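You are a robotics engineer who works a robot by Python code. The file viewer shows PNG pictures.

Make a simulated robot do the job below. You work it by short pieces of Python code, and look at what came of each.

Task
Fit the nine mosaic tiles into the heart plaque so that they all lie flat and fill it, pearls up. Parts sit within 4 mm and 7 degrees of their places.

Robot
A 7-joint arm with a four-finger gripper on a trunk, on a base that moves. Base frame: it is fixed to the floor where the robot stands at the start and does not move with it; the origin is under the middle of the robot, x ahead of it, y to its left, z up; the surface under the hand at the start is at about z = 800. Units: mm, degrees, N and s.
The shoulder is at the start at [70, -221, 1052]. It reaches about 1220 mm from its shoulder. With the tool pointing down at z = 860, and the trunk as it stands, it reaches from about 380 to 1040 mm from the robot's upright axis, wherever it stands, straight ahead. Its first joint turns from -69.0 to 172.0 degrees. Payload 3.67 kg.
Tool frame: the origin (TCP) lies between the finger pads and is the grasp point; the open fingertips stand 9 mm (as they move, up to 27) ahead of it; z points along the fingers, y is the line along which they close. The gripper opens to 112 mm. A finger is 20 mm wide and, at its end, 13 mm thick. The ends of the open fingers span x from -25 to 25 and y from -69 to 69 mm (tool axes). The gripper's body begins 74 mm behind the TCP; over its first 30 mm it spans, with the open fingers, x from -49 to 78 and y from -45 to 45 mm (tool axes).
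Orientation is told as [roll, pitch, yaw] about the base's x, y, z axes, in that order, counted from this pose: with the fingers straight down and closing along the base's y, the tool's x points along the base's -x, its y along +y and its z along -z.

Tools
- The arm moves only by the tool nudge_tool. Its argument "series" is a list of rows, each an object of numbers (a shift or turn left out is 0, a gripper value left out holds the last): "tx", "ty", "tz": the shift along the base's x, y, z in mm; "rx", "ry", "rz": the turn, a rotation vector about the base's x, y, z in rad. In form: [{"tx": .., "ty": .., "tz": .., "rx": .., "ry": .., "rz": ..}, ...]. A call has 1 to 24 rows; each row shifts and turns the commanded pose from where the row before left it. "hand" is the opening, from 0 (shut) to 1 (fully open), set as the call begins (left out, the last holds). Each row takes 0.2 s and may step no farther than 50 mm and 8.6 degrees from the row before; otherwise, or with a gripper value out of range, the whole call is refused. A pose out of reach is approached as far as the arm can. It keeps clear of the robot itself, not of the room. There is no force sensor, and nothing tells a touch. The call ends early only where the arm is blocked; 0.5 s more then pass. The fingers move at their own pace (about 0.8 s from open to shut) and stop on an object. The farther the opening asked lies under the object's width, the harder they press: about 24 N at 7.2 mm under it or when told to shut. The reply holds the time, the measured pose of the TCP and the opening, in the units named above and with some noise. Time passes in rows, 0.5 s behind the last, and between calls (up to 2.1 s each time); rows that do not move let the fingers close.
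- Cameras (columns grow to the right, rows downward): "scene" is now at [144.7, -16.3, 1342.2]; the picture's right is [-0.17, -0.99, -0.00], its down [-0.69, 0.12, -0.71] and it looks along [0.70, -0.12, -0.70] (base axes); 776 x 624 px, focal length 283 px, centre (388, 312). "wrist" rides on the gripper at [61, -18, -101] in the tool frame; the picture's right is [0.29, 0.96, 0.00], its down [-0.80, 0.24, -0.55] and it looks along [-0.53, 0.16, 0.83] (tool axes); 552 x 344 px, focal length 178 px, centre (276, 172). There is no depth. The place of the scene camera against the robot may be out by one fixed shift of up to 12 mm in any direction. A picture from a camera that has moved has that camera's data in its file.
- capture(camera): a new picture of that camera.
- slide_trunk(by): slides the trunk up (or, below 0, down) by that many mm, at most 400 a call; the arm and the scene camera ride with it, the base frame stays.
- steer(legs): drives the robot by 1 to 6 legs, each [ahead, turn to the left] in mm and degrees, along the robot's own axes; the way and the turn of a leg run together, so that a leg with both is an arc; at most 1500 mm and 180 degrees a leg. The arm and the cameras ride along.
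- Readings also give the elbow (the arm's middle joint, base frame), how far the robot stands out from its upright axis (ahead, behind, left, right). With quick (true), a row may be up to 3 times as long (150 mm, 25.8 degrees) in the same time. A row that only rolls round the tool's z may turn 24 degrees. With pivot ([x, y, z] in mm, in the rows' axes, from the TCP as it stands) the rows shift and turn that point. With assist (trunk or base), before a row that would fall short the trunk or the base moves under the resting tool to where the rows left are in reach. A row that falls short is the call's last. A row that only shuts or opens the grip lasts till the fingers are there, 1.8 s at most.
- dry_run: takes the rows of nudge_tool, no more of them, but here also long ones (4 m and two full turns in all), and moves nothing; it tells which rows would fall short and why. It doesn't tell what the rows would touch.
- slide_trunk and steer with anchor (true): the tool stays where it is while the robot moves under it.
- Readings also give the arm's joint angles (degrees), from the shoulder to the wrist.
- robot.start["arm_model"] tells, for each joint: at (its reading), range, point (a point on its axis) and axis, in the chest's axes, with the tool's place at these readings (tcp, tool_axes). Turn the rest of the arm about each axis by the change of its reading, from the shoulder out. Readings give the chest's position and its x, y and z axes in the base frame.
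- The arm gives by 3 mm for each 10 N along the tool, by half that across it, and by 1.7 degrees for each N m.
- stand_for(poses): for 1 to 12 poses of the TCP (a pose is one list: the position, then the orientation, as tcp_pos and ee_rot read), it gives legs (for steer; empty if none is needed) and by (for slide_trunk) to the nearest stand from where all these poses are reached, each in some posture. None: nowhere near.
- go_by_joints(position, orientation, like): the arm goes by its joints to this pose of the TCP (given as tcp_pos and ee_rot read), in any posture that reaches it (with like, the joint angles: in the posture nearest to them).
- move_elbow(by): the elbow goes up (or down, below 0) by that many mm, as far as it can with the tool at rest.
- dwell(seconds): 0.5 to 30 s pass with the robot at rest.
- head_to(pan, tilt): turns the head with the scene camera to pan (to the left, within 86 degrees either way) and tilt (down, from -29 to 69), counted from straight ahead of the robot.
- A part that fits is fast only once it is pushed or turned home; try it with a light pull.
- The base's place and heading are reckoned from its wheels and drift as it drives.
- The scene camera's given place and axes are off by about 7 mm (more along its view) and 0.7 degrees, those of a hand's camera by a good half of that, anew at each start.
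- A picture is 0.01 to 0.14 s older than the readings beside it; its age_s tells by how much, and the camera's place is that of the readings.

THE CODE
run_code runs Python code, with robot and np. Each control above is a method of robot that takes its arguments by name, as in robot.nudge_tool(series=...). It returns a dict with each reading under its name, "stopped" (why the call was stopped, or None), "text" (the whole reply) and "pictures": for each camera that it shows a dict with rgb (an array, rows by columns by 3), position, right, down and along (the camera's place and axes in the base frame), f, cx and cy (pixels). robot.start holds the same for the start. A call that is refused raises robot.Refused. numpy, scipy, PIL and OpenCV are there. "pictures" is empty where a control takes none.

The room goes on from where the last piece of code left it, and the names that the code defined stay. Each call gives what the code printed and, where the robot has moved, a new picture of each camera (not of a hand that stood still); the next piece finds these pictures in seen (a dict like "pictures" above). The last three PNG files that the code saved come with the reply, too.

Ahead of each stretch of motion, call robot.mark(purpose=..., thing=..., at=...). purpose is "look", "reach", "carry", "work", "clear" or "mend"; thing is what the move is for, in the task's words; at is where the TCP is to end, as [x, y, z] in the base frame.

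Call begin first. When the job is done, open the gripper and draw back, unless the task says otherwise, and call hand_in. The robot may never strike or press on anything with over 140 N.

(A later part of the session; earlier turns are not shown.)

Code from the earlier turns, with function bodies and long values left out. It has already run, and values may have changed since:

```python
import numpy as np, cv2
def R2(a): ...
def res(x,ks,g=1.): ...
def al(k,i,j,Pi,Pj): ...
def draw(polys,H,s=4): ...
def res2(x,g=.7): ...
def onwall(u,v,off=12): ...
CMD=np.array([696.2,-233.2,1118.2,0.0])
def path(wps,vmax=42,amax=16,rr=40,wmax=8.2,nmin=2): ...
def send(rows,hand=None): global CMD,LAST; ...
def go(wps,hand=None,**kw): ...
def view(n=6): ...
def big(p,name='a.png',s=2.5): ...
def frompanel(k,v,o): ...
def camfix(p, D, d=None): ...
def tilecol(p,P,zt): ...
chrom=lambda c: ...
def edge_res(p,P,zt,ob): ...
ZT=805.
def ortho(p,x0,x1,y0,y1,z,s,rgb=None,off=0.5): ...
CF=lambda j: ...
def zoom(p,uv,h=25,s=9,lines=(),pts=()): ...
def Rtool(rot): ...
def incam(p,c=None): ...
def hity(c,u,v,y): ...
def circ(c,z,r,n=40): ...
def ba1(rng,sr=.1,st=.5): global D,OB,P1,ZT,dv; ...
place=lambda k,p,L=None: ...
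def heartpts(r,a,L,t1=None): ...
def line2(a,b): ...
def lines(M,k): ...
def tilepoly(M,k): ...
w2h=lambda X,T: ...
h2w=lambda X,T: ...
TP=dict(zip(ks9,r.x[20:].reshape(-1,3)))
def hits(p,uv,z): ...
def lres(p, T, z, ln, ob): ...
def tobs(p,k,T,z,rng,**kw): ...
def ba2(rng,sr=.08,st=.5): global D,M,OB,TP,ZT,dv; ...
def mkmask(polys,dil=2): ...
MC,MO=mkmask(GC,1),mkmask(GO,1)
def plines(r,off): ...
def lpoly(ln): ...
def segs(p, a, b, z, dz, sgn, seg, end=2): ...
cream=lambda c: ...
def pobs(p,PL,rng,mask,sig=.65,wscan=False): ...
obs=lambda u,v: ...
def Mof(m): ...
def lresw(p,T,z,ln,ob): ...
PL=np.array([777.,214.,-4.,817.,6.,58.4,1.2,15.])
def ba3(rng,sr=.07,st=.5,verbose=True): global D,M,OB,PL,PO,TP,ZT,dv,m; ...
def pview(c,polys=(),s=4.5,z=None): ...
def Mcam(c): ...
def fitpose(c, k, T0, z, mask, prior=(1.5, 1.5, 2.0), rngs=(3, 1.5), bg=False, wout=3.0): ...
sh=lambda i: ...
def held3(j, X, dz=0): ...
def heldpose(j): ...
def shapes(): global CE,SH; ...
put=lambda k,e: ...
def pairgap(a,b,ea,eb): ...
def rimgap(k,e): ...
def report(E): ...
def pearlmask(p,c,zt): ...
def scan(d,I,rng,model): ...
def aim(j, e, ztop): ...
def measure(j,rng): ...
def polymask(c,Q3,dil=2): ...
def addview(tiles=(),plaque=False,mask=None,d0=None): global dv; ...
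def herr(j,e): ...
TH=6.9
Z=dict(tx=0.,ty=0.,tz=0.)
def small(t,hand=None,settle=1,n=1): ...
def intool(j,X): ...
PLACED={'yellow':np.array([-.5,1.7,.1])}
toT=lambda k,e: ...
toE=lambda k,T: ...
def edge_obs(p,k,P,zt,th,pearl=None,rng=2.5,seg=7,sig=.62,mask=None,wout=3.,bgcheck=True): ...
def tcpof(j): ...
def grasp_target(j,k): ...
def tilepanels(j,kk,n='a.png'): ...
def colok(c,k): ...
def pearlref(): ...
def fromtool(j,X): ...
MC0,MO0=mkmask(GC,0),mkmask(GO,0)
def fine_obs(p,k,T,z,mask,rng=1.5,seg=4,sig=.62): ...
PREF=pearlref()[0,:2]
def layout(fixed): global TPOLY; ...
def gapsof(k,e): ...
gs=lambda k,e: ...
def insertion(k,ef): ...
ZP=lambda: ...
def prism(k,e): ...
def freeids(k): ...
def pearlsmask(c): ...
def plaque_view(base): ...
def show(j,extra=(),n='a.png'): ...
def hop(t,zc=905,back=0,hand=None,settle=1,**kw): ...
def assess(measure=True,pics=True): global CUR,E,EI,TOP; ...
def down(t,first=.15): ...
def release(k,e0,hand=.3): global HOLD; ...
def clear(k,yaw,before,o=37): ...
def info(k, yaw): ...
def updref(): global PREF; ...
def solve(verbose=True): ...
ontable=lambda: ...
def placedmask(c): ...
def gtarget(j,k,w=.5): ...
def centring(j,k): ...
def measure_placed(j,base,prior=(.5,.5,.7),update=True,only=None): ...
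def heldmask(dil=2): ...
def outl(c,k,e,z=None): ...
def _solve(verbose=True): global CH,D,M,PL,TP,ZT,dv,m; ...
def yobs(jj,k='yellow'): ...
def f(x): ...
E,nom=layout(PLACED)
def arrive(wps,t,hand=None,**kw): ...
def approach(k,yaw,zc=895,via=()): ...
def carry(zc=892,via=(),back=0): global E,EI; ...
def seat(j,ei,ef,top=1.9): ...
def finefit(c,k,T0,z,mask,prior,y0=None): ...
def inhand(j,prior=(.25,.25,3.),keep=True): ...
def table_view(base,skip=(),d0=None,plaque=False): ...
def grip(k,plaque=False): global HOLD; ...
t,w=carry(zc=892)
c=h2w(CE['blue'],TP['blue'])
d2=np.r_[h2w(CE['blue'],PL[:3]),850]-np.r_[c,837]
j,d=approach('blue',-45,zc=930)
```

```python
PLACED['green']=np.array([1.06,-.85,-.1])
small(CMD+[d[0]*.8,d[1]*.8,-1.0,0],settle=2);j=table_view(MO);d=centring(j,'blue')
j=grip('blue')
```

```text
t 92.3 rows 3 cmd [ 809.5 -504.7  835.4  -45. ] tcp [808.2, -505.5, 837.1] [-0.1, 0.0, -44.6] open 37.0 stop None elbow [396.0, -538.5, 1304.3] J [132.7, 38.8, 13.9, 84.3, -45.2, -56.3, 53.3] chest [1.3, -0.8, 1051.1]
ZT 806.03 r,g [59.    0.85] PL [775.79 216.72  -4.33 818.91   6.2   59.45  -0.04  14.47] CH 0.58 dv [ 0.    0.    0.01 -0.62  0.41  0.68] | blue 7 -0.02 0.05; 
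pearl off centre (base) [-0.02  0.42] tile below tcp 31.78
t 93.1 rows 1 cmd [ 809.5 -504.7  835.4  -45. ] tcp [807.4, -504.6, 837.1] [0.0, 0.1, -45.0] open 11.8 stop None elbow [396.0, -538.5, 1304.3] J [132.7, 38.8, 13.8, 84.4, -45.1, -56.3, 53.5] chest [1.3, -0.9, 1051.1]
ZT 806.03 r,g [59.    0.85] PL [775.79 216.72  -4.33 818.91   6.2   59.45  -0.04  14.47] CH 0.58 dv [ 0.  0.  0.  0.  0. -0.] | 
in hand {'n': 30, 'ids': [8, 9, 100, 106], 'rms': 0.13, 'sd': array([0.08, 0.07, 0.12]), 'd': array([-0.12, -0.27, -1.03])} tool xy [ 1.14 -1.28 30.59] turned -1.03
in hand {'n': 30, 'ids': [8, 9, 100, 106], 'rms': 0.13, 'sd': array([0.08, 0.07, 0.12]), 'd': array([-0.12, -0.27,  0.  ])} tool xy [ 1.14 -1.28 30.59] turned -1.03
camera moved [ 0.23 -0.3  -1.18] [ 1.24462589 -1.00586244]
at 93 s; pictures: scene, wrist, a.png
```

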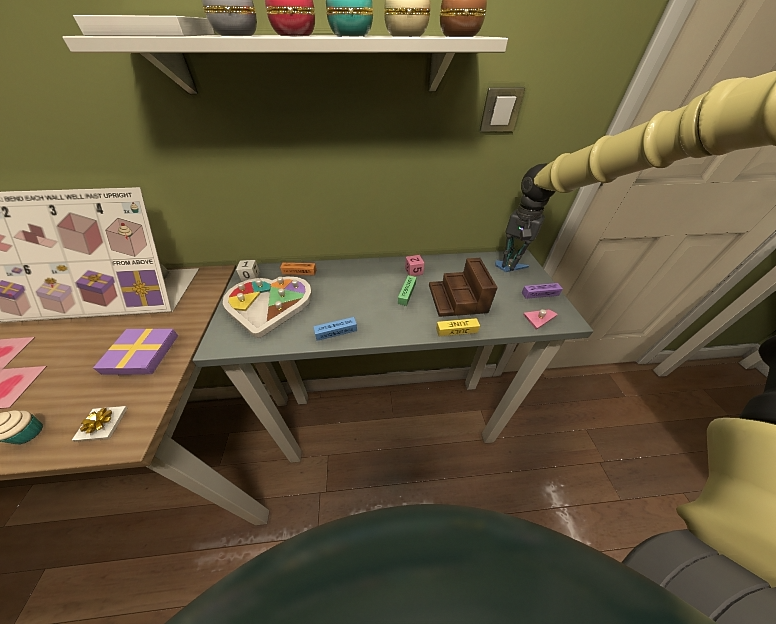

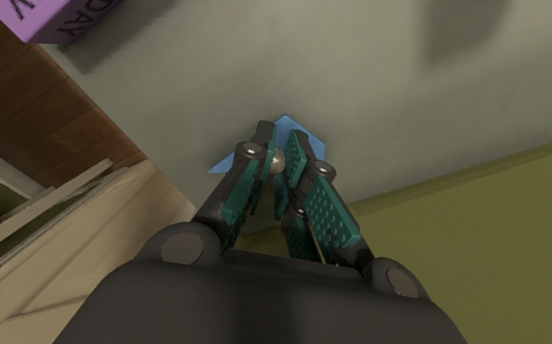

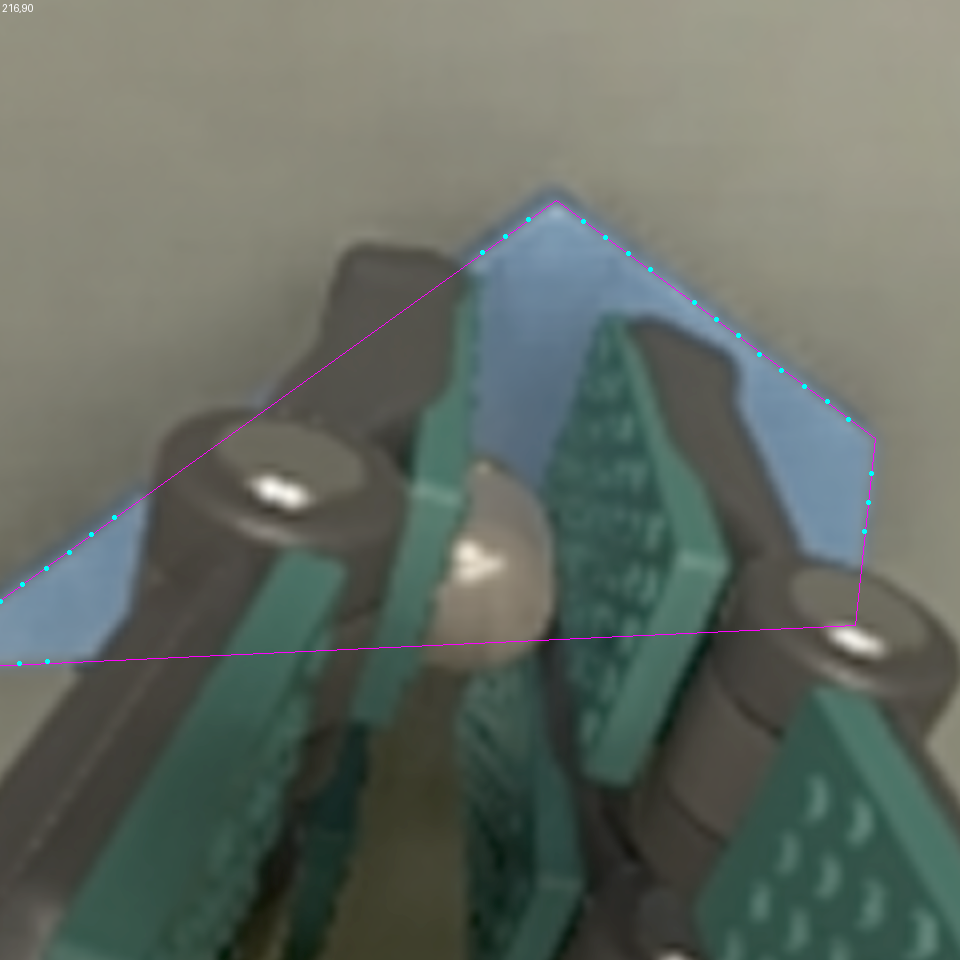

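```python
BIAS=np.array([-.7,.3,1.3])
t,w=carry(zc=935,back=4);a=CMD.copy();da=t[3]-a[3]
w=[w[0],(a[0]+(t[0]-a[0])*.42,-190,935,a[3]+.45*da),(t[0],t[1],893,t[3]-.02*da)]
rows=path(w+[t+[0,0,7,0]],vmax=48,amax=17,rr=35)+[dict(tz=-4.5),dict(tz=-2.5),Z];print(len(rows))
if len(rows)>24: send(rows[:-3]);send(rows[-3:])
else: send(rows)
j=assess()
```

```text
target [692.4 240.5 858.3 111. ] {'yellow': [0.68, 1.01], 'brown': [2.44, 2.55], 'rim': [0.72, 1.0]}
26
t 98.1 rows 23 cmd [692.4 240.5 865.3 111. ] tcp [692.3, 240.8, 866.5] [-0.1, -0.2, 111.2] open 11.8 stop None elbow [538.7, -180.4, 1274.2] J [117.1, -1.2, 60.9, 87.3, -58.3, -65.1, -37.0] chest [-0.2, -0.5, 1052.3]
t 99.0 rows 3 cmd [692.4 240.5 858.3 111. ] tcp [691.3, 240.9, 858.9] [-0.1, -0.1, 111.1] open 11.8 stop None elbow [541.9, -172.7, 1268.2] J [116.8, -1.4, 60.4, 87.3, -58.5, -64.4, -36.8] chest [-0.3, -0.6, 1052.3]
ZT 806.06 r,g [59.    0.85] PL [775.77 216.73  -4.33 818.95   6.2   59.45  -0.03  14.47] CH 0.58 dv [ 0.01 -0.06  0.    0.12 -0.16 -0.23] | 1 38 0.01 0.12; 
  placed yellow [ 0.02  1.4  -0.33] change [-0.02 -0.07  0.2 ] n 19 [107] rms 0.09
  placed teal [ 0.48  0.45 -0.21] change [ 0.31  0.06 -0.34] n 6 [101] rms 0.11
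  placed green [ 1.08 -1.05  0.18] change [ 0.02 -0.2   0.28] n 15 [100] rms 0.28
  placed brown [ 0.9  -1.5  -0.18] change [-0.    0.02 -0.17] n 6 [100] rms 0.14
in hand {'n': 31, 'ids': [8, 9, 100, 106], 'rms': 0.22, 'sd': array([0.08, 0.07, 0.12]), 'd': array([-0.13, -0.28, -0.03])} tool xy [ 1.16 -1.28 30.56] turned -1.05
blue offset [-3.06  0.09  0.1 ] wanted [-0.61  0.04  0.05] top above rim 10.48
in hand {'n': 16, 'ids': [8, 9, 100, 106], 'rms': 0.32, 'sd': array([0.14, 0.11, 0.22]), 'd': array([ 0.16, -0.1 ,  0.17])} tool xy [ 1.08 -0.95 30.56] turned -0.89
now [-3.06  0.09  0.1 ] {'yellow': [3.52, 3.73], 'brown': [2.67, 2.85], 'rim': [-1.28, -1.03]}
insert [-0.17  0.04  0.16] {'yellow': [0.72, 0.96], 'brown': [2.28, 2.51], 'rim': [0.74, 1.03]}
final [-0.61  0.04  0.05] {'yellow': [1.08, 1.27], 'brown': [2.39, 2.54], 'rim': [0.55, 0.66]}
tool error [-3.51  0.53  1.69]
at 99 s; pictures: scene, wrist, b.png, a.png
```

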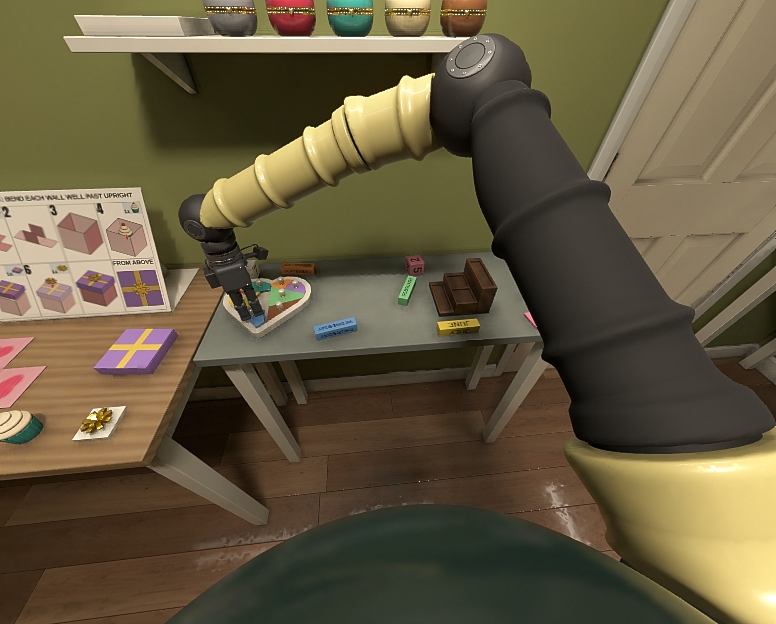

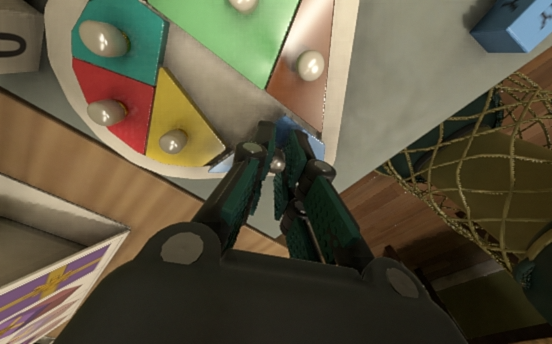

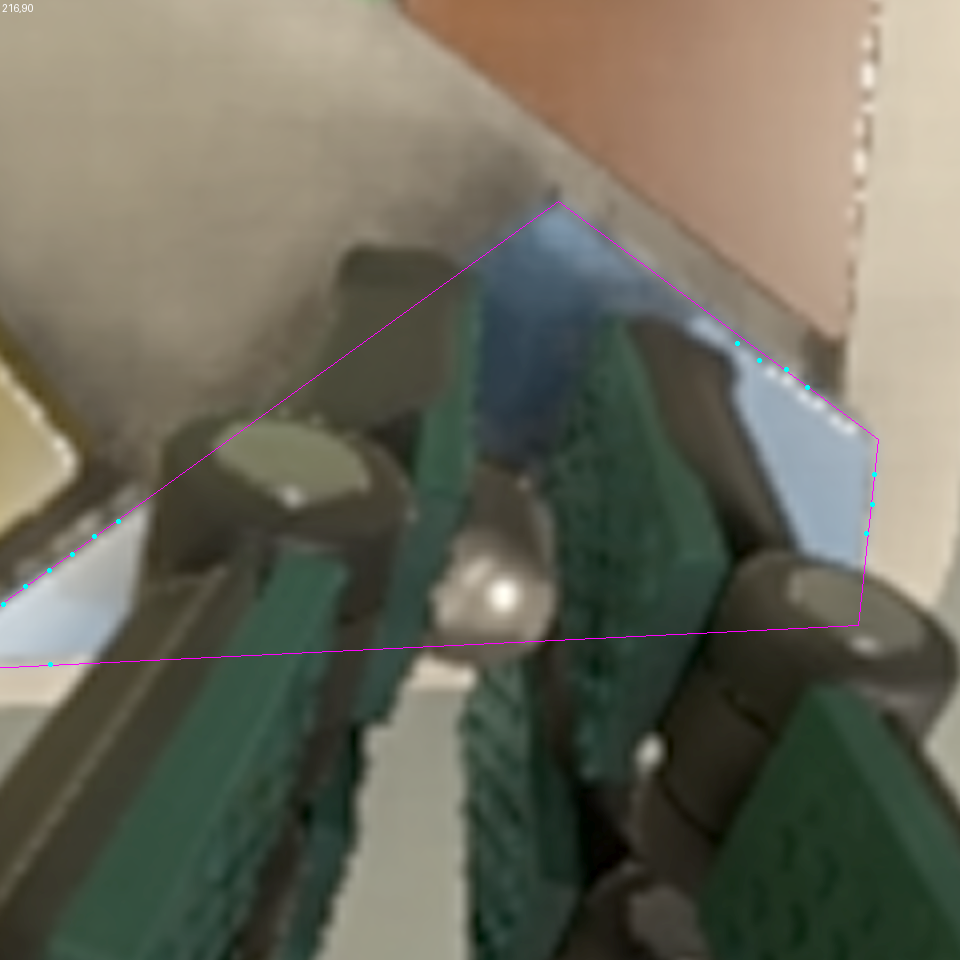

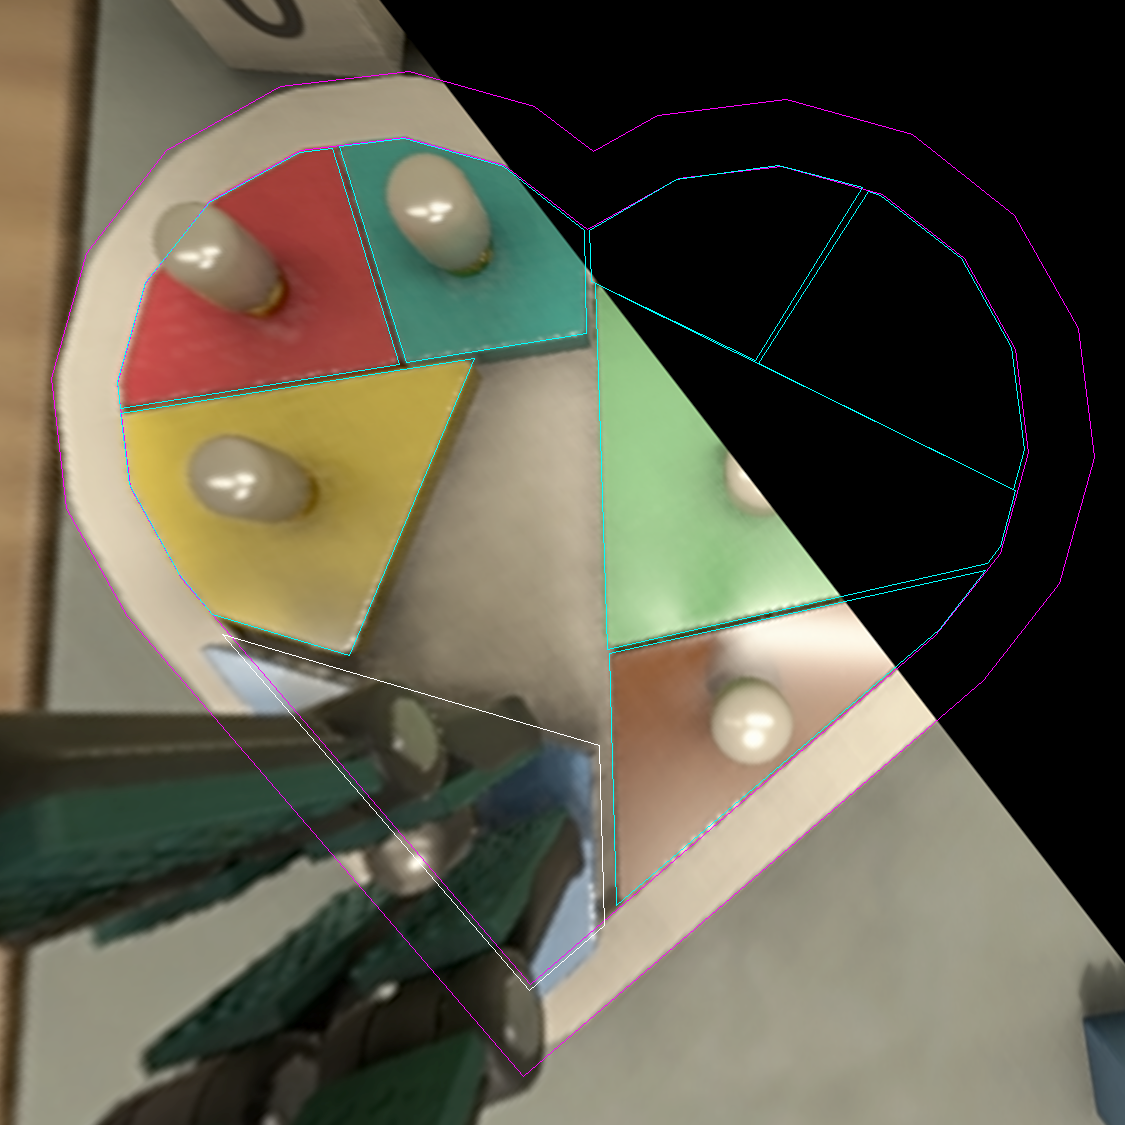

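```python
t=aim(j,np.array([-.15,0,.1]),PL[3]+TH+1.6);print(t-CMD)
small(t,settle=2);j=assess()
```

```text
[ 2.89304632 -0.31249249 -1.9800867  -0.0019182 ]
t 99.7 rows 3 cmd [695.3 240.2 856.3 111. ] tcp [694.5, 239.4, 857.8] [0.0, -0.1, 111.1] open 11.8 stop None elbow [543.9, -178.8, 1269.0] J [116.6, -1.4, 60.3, 87.1, -58.5, -64.4, -37.1] chest [-0.3, -0.6, 1052.3]
ZT 806.08 r,g [59.    0.85] PL [775.79 216.72  -4.33 818.98   6.2   59.44  -0.03  14.47] CH 0.58 dv [-0.02 -0.09  0.02 -0.28  0.18  0.2 ] | 1 42 0.01 0.1; 
  placed yellow [-0.    1.33 -0.27] change [-0.02 -0.07  0.05] n 18 [107] rms 0.09
  placed teal [ 0.4   0.43 -0.35] change [-0.08 -0.02 -0.14] n 5 [101] rms 0.04
  placed green [ 1.09 -1.1   0.28] change [ 0.01 -0.05  0.1 ] n 19 [100] rms 0.2
  placed brown [ 0.91 -1.6   0.01] change [ 0.01 -0.1   0.2 ] n 3 [100] rms 0.23
in hand {'n': 30, 'ids': [8, 9, 100, 106], 'rms': 0.13, 'sd': array([0.08, 0.07, 0.12]), 'd': array([-0.13, -0.27,  0.03])} tool xy [ 1.13 -1.29 30.54] turned -1.03
blue offset [-0.27 -1.24  0.12] wanted [-0.6   0.04  0.04] top above rim 8.79
in hand {'n': 14, 'ids': [8, 9, 100, 106], 'rms': 0.44, 'sd': array([0.11, 0.1 , 0.21]), 'd': array([ 0.43, -0.24, -2.15])} tool xy [ 0.75 -0.87 30.54] turned -3.18
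now [-0.27 -1.24  0.12] {'yellow': [0.53, 0.72], 'brown': [1.29, 1.36], 'rim': [-0.06, 1.82]}
insert [-0.16  0.03  0.17] {'yellow': [0.72, 0.94], 'brown': [2.52, 2.63], 'rim': [0.73, 1.03]}
final [-0.6   0.04  0.04] {'yellow': [1.08, 1.24], 'brown': [2.63, 2.65], 'rim': [0.54, 0.65]}
tool error [-3.72 -0.76  1.99]
at 100 s; pictures: scene, wrist, b.png, a.png
```

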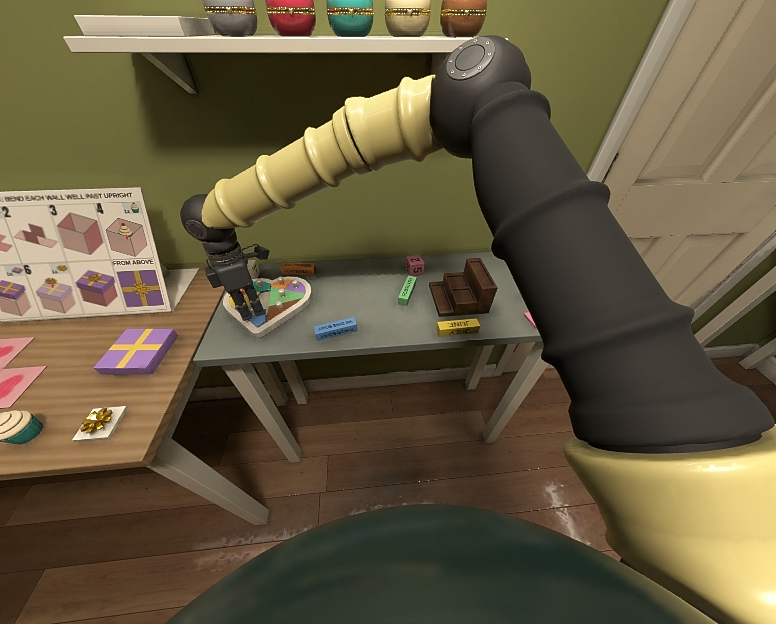

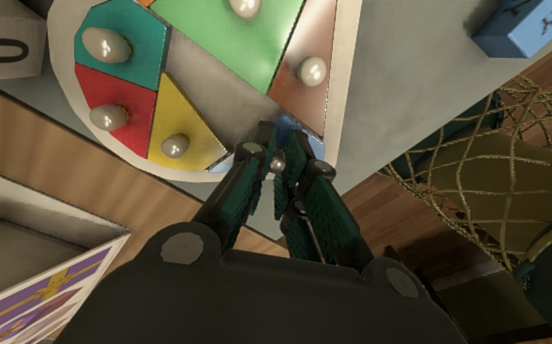

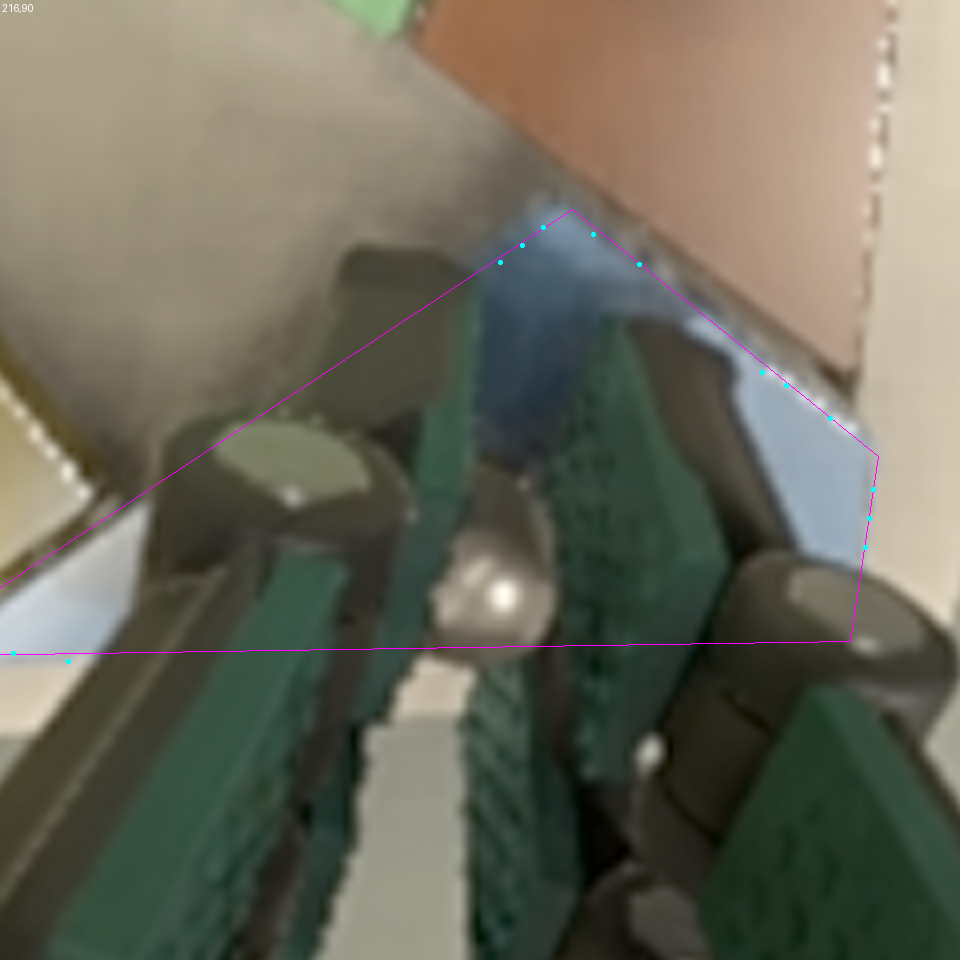

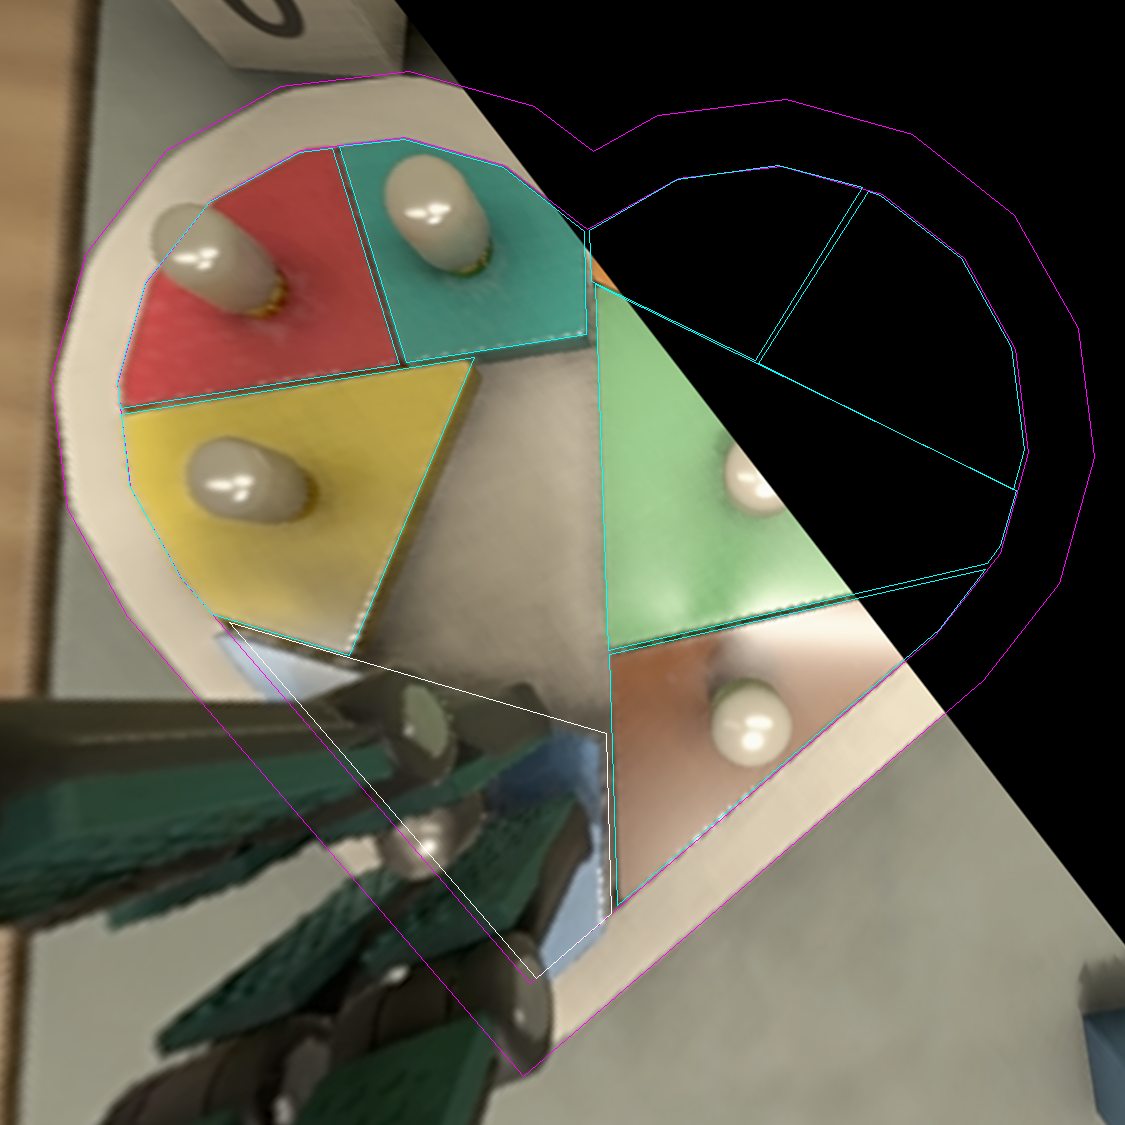

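```python
down(CMD+[.25,.7,-7.3,0],first=.12);j=assess(measure=False)
```

```text
t 100.6 rows 4 cmd [695.6 240.9 849.  111. ] tcp [694.5, 239.6, 851.5] [0.0, -0.1, 111.1] open 11.8 stop None elbow [544.3, -175.4, 1264.6] J [116.3, -1.7, 59.9, 87.0, -58.7, -63.9, -37.0] chest [-0.2, -0.6, 1052.3]
ZT 806.11 r,g [59.    0.85] PL [775.76 216.75  -4.33 819.01   6.2   59.44  -0.03  14.48] CH 0.59 dv [-0.   -0.04  0.02  0.17 -0.69 -0.1 ] | 1 41 0.0 0.08; 
in hand {'n': 30, 'ids': [8, 9, 100, 106], 'rms': 0.14, 'sd': array([0.08, 0.07, 0.12]), 'd': array([-0.13, -0.27, -0.  ])} tool xy [ 1.17 -1.28 30.51] turned -1.03
blue offset [-0.55 -0.15  0.12] wanted [-0.61  0.04  0.04] top above rim 1.49
in hand {'n': 19, 'ids': [8, 9, 100, 106], 'rms': 0.53, 'sd': array([0.1 , 0.13, 0.16]), 'd': array([ 0.3 , -0.42,  0.17])} tool xy [ 0.76 -1.08 30.51] turned -0.87
now [-0.55 -0.15  0.12] {'yellow': [1.04, 1.24], 'brown': [2.4, 2.48], 'rim': [0.52, 0.85]}
insert [-0.16  0.03  0.17] {'yellow': [0.72, 0.94], 'brown': [2.52, 2.63], 'rim': [0.73, 1.03]}
final [-0.61  0.04  0.04] {'yellow': [1.09, 1.25], 'brown': [2.63, 2.66], 'rim': [0.54, 0.65]}
tool error [-4.24 -0.28  1.99]
at 101 s; pictures: scene, wrist, b.png, a.png
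```

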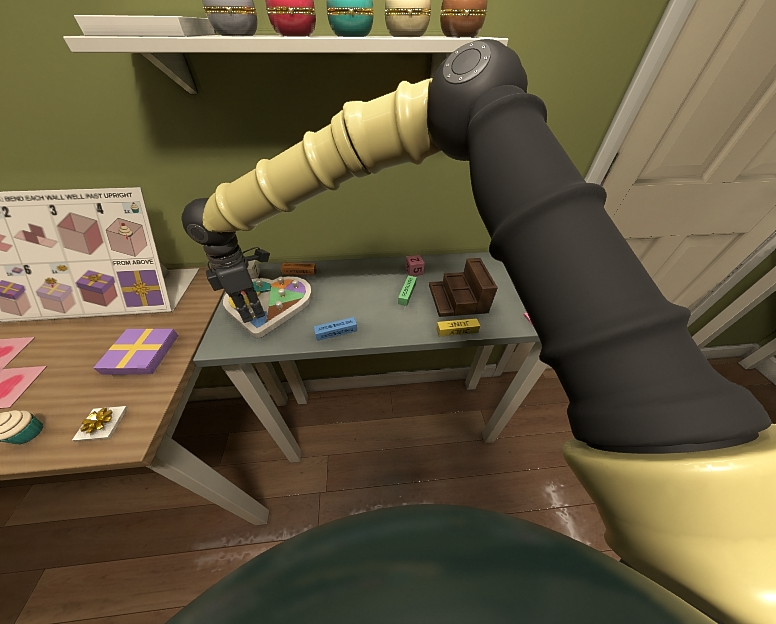

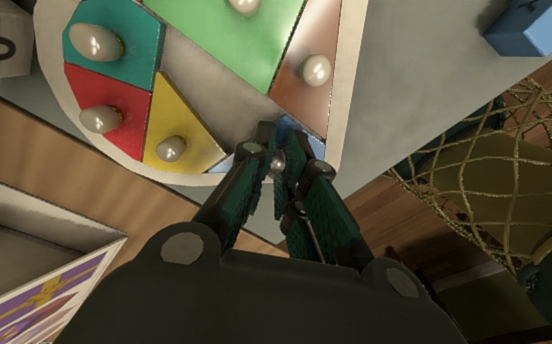

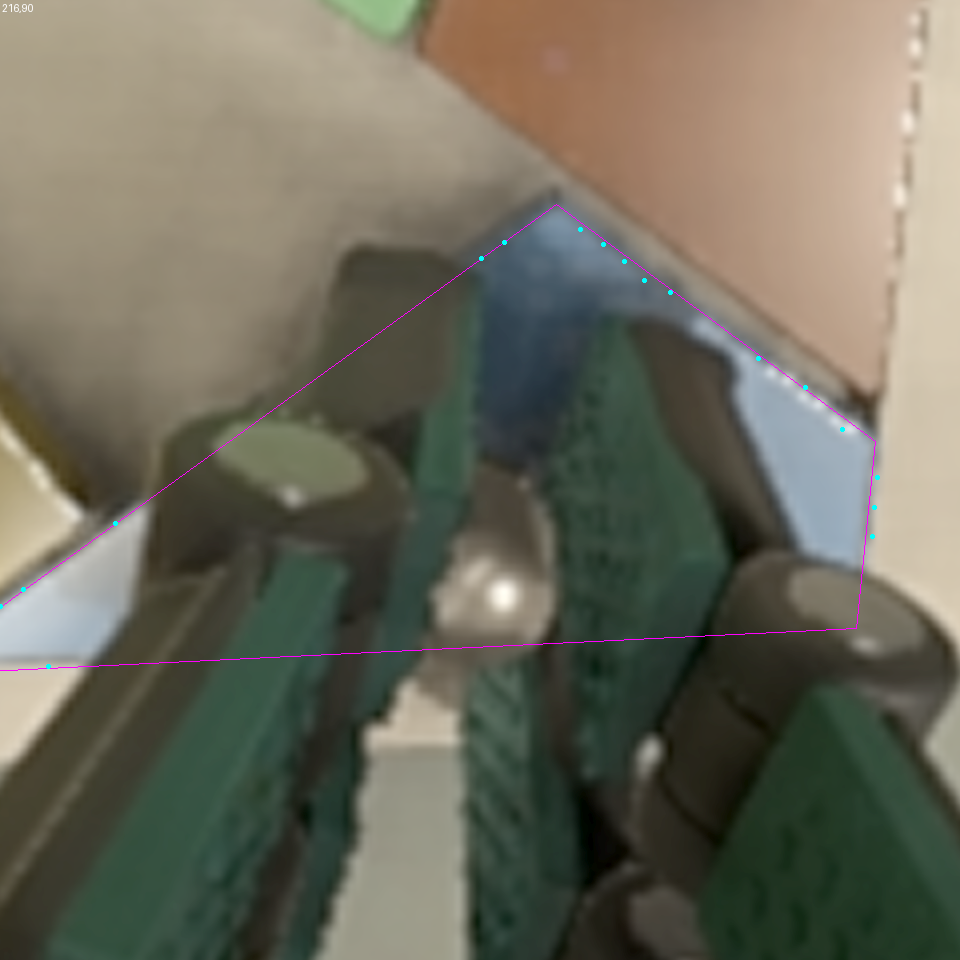

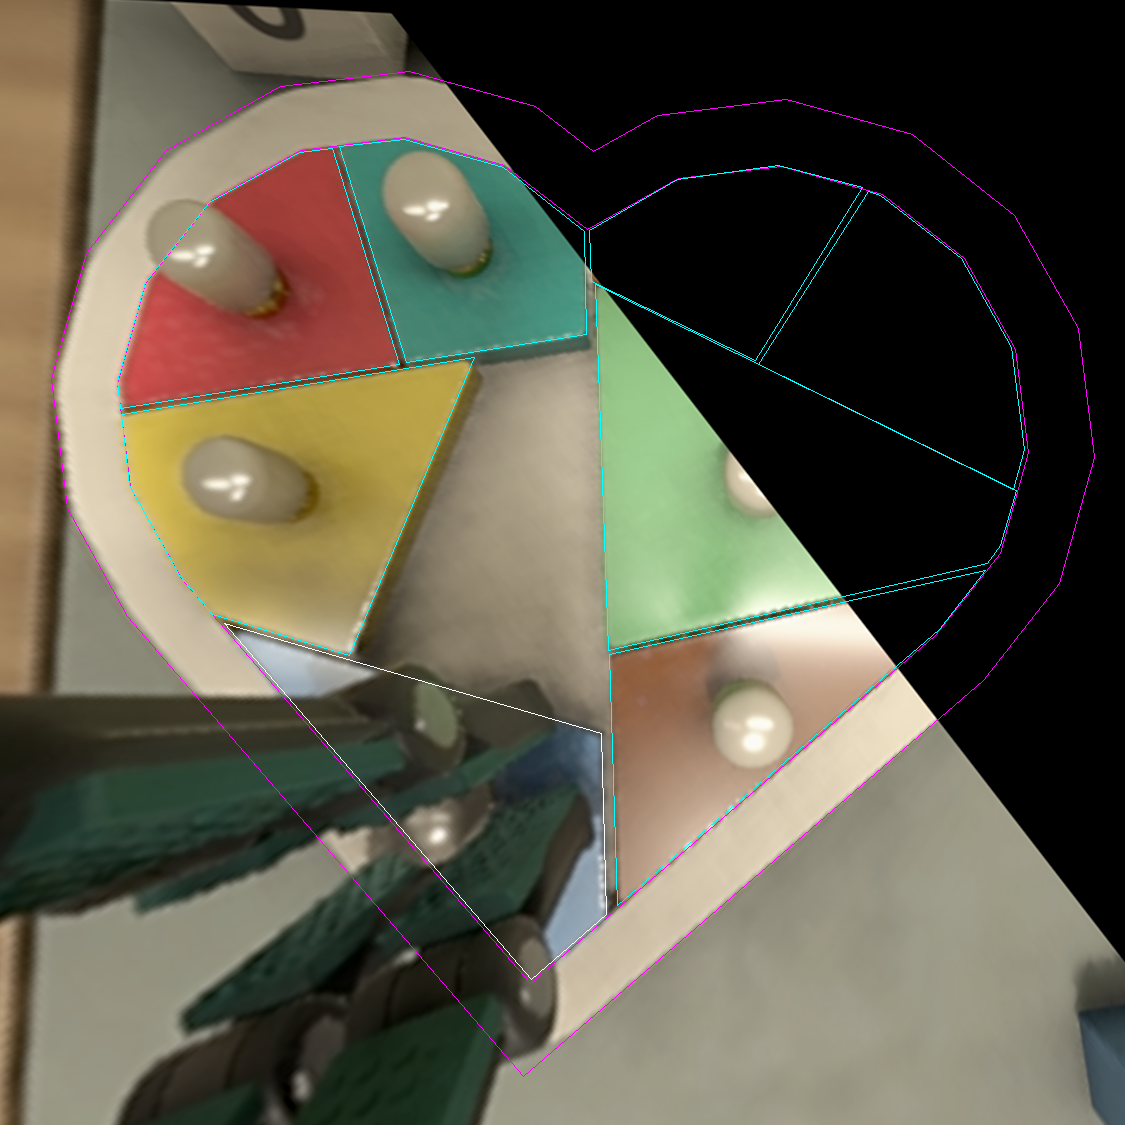

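```python
j=release('blue',CUR,hand=.33)
measure_placed(j,MO0,only=['blue','brown','yellow','green'])
show(j)
E,nom=layout(PLACED);print(PLACED);print(E['pink'],gs('pink',E['pink']))
```

```text
t 101.2 rows 1 cmd [695.6 240.9 849.  111. ] tcp [694.6, 239.5, 851.4] [0.0, -0.1, 111.1] open 37.3 stop None elbow [544.3, -175.4, 1264.6] J [116.2, -1.7, 59.9, 87.0, -58.7, -63.9, -37.0] chest [-0.3, -0.6, 1052.3]
ZT 806.13 r,g [59.    0.85] PL [775.73 216.78  -4.34 819.02   6.2   59.44  -0.02  14.48] CH 0.59 dv [-0.02 -0.04  0.02  0.25 -0.56 -0.08] | 1 42 -0.0 0.08; 
  placed blue [-1.12 -0.07  0.12] change [-0.57  0.08 -0.01] n 5 [106] rms 0.14
  placed brown [ 0.91 -1.57  0.24] change [-0.    0.03  0.23] n 4 [100] rms 0.31
  placed yellow [ 0.02  1.4  -0.48] change [ 0.02  0.07 -0.2 ] n 17 [107] rms 0.14
  placed green [ 1.08 -1.07  0.22] change [-0.    0.03 -0.06] n 24 [100] rms 0.15
{'yellow': array([ 0.02055412,  1.40148593, -0.47606689]), 'red': array([ 0.34333515,  1.17954059, -0.36293276]), 'teal': array([ 0.40289041,  0.43017009, -0.35399066]), 'orange': array([0.7829071 , 0.05099288, 0.75535162]), 'purple': array([ 0.54331562, -0.26704584,  0.08744707]), 'green': array([ 1.08250358, -1.07142509,  0.2175445 ]), 'brown': array([ 0.91098081, -1.57284967,  0.24030627]), 'blue': array([-1.12067246, -0.06696883,  0.11718662])}
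[-0.35558256 -0.11853423 -0.06286491] {'teal': [1.6, 1.72], 'yellow': [2.09, 2.6], 'blue': [1.52, 1.7], 'green': [1.77, 2.11], 'brown': [2.4, 2.49]}
at 101 s; pictures: scene, wrist, a.png
```

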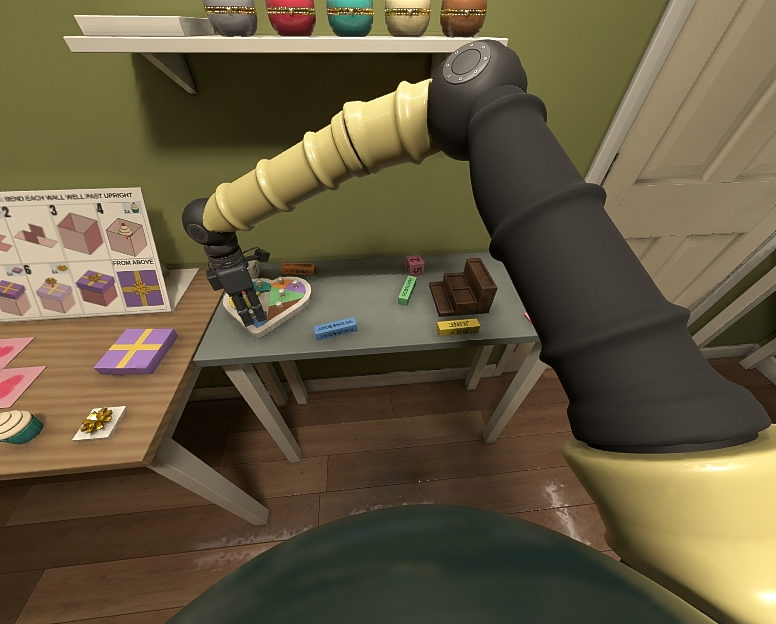

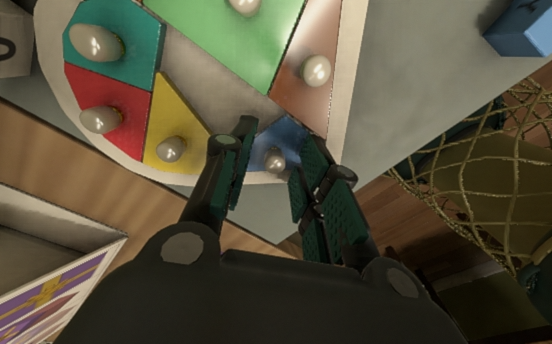

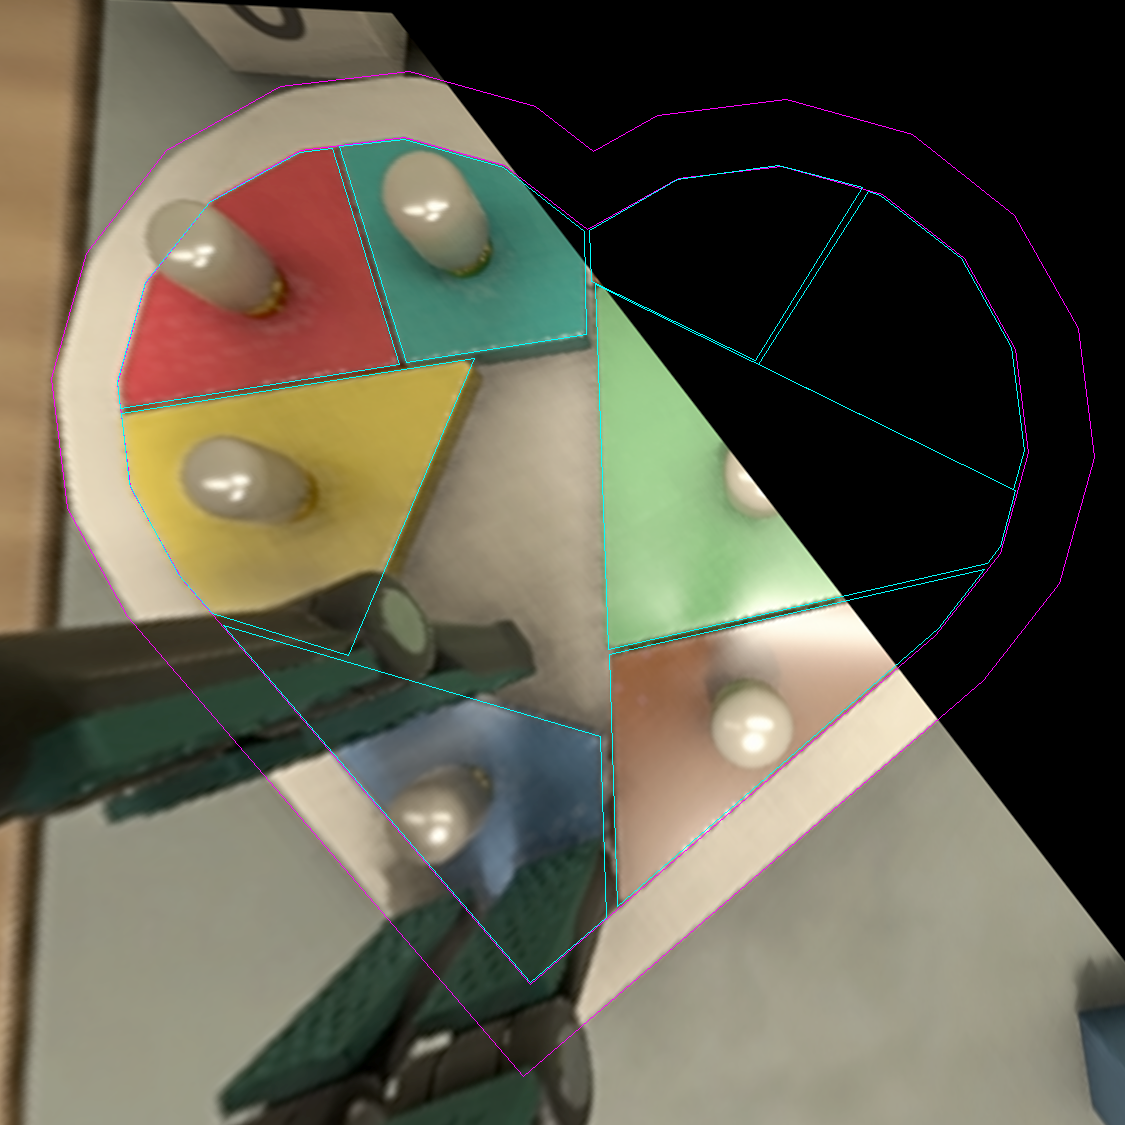

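```python
k='pink';yaw=10;zc=935
c=h2w(CE[k],TP[k]);t=np.r_[c-R2(yaw)@(PREF*[-1,1])-[.2,.7],ZT+31.3-1.0,yaw];a=CMD.copy()
rows=path([(a[0],a[1],zc,a[3])]+[(t[0],t[1],zc,yaw),t+[0,0,5,0]],vmax=46,amax=15,rr=35)
print(t,len(rows),TP[k])
p=CMD.copy()
for r_ in rows:
    p=p+[r_.get('tx',0),r_.get('ty',0),r_.get('tz',0),np.degrees(r_.get('rz',0))];print(np.round(p,1))
print(robot.dry_run(series=[dict(tz=86.),dict(tx=float(t[0]-a[0]),ty=float(t[1]-a[1]),rz=float(np.radians(yaw-a[3]))),dict(tz=float(t[2]-zc))])['text'])
```

```text
[ 586.0296659  -478.68039459  836.42885041   10.        ] 22 [ 582.58175913 -510.73722248  -71.52624412]
[695.6 240.9 859.4 111. ]
[695.6 240.9 884.7 111. ]
[694.6 234.5 923.5 110.1]
[688.3 192.8 935.  104.3]
[681.4 147.7 935.   98. ]
[674.5 102.7 935.   91.6]
[667.7  57.6 935.   85.3]
[660.8  12.5 935.   79. ]
[654.  -32.5 935.   72.6]
[647.1 -77.6 935.   66.3]
[ 640.2 -122.7  935.    60. ]
[ 633.4 -167.7  935.    53.7]
[ 626.5 -212.8  935.    47.3]
[ 619.7 -257.8  935.    41. ]
[ 612.8 -302.9  935.    34.7]
[ 605.9 -348.   935.    28.4]
[ 599.1 -393.   935.    22. ]
[ 592.2 -438.1  935.    15.7]
[ 586.5 -475.9  916.9   10.4]
[ 586.  -478.7  877.1   10. ]
[ 586.  -478.7  851.8   10. ]
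[ 586.  -478.7  841.4   10. ]
every row is in reach
at 101 s; pictures: scene, wrist
```

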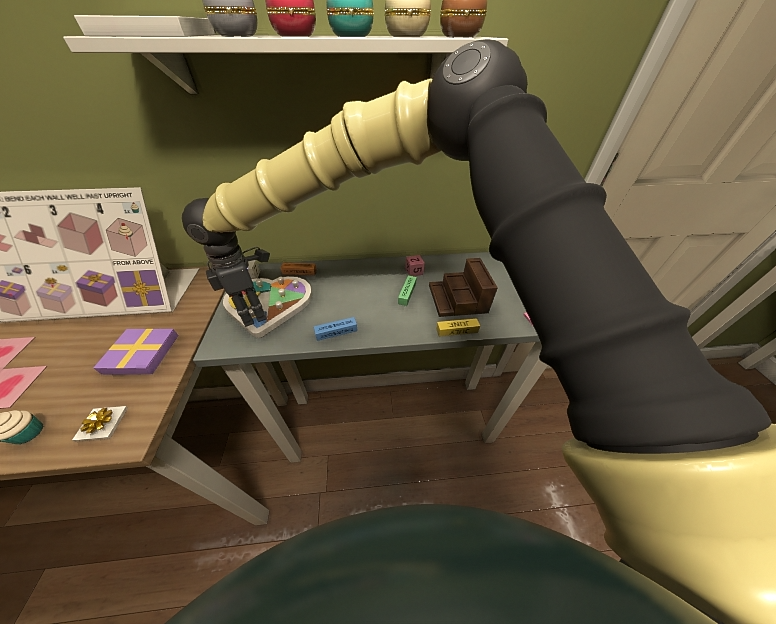

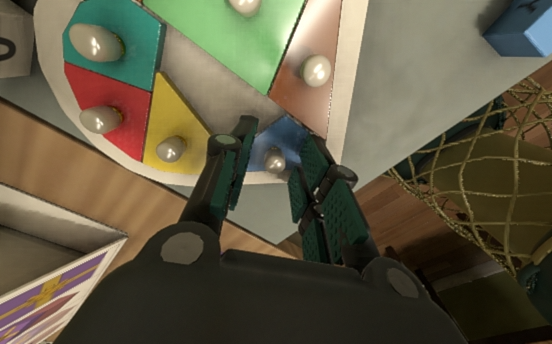

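```python
robot.mark(purpose='reach',thing='pink mosaic tile',at=[float(v) for v in t[:3]])
rows=path([(a[0],a[1],zc,a[3]),(t[0],t[1],zc,yaw),(t[0],t[1],872,yaw)],vmax=46,amax=15,rr=35)+[Z]
for i in range(0,len(rows),24):send(rows[i:i+24])
TPold=TP['pink'].copy()
j=table_view(MO);d=centring(j,'pink');print(TPold,TP['pink']);tilepanels(j,['pink'],'a.png')
```

```text
t 106.4 rows 23 cmd [ 586.  -478.7  872.    10. ] tcp [584.1, -480.3, 874.0] [0.1, -0.1, 10.0] open 37.3 stop None elbow [185.3, -679.5, 1270.0] J [160.9, 62.3, 8.1, 118.1, -71.6, -67.1, 21.0] chest [-0.1, 0.3, 1050.0]
ZT 806.11 r,g [58.94  0.81] PL [775.72 216.79  -4.33 819.     6.2   59.44  -0.02  14.49] CH 0.59 dv [ 0.01  0.    0.   -0.48  0.06  0.58] | pink 12 -0.01 0.09; 
pearl off centre (base) [0.31 0.47] tile below tcp 68.18
[ 582.58175913 -510.73722248  -71.52624412] [ 582.74009392 -510.66827076  -71.57593539]
at 106 s; pictures: scene, wrist, a.png
```

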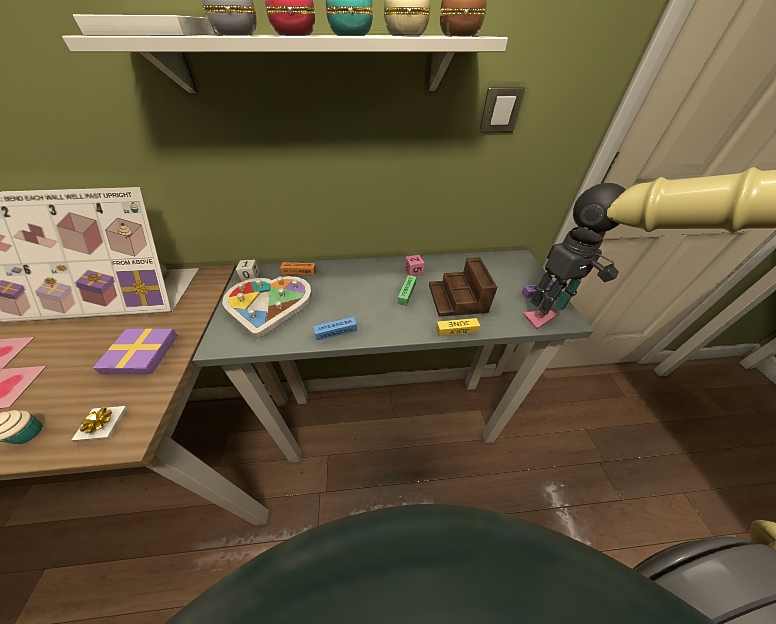

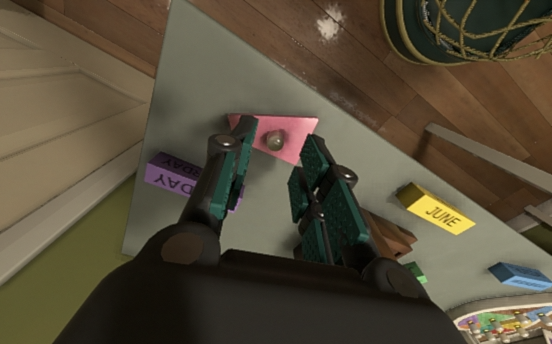

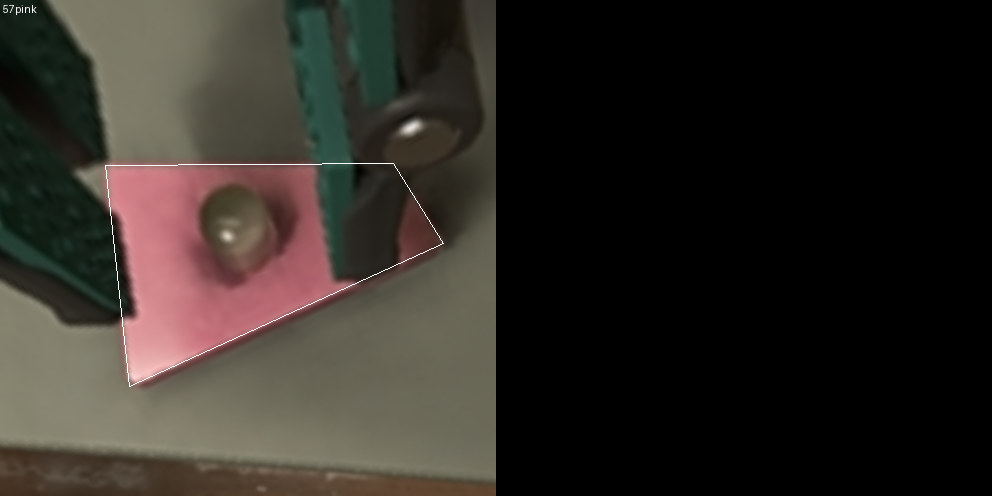

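```python
tt=np.r_[CMD[:2]+d*.8,836.0,CMD[3]]
rows=path([tt+[0,0,5,0]],vmax=40,amax=13)+[dict(tz=-5.),Z]
send(rows)
j=table_view(MO);d=centring(j,'pink');tilepanels(j,['pink'],'a.png');print(TP['pink'])
```

```text
t 107.7 rows 5 cmd [ 586.3 -478.3  836.    10. ] tcp [587.3, -477.6, 835.7] [0.1, -0.1, 10.0] open 37.3 stop None elbow [200.5, -676.6, 1265.4] J [156.6, 62.3, 8.2, 118.4, -74.1, -63.4, 22.3] chest [-0.5, -1.1, 1052.0]
ZT 806.06 r,g [58.95  0.81] PL [775.74 216.78  -4.34 819.     6.2   59.44  -0.02  14.49] CH 0.59 dv [ 0.01 -0.04 -0.04  1.54 -0.23  0.77] | pink 9 0.03 0.17; 
pearl off centre (base) [-0.69 -1.12] tile below tcp 31.25
[ 582.56715056 -510.65592352  -71.55538885]
at 108 s; pictures: scene, wrist, a.png
```

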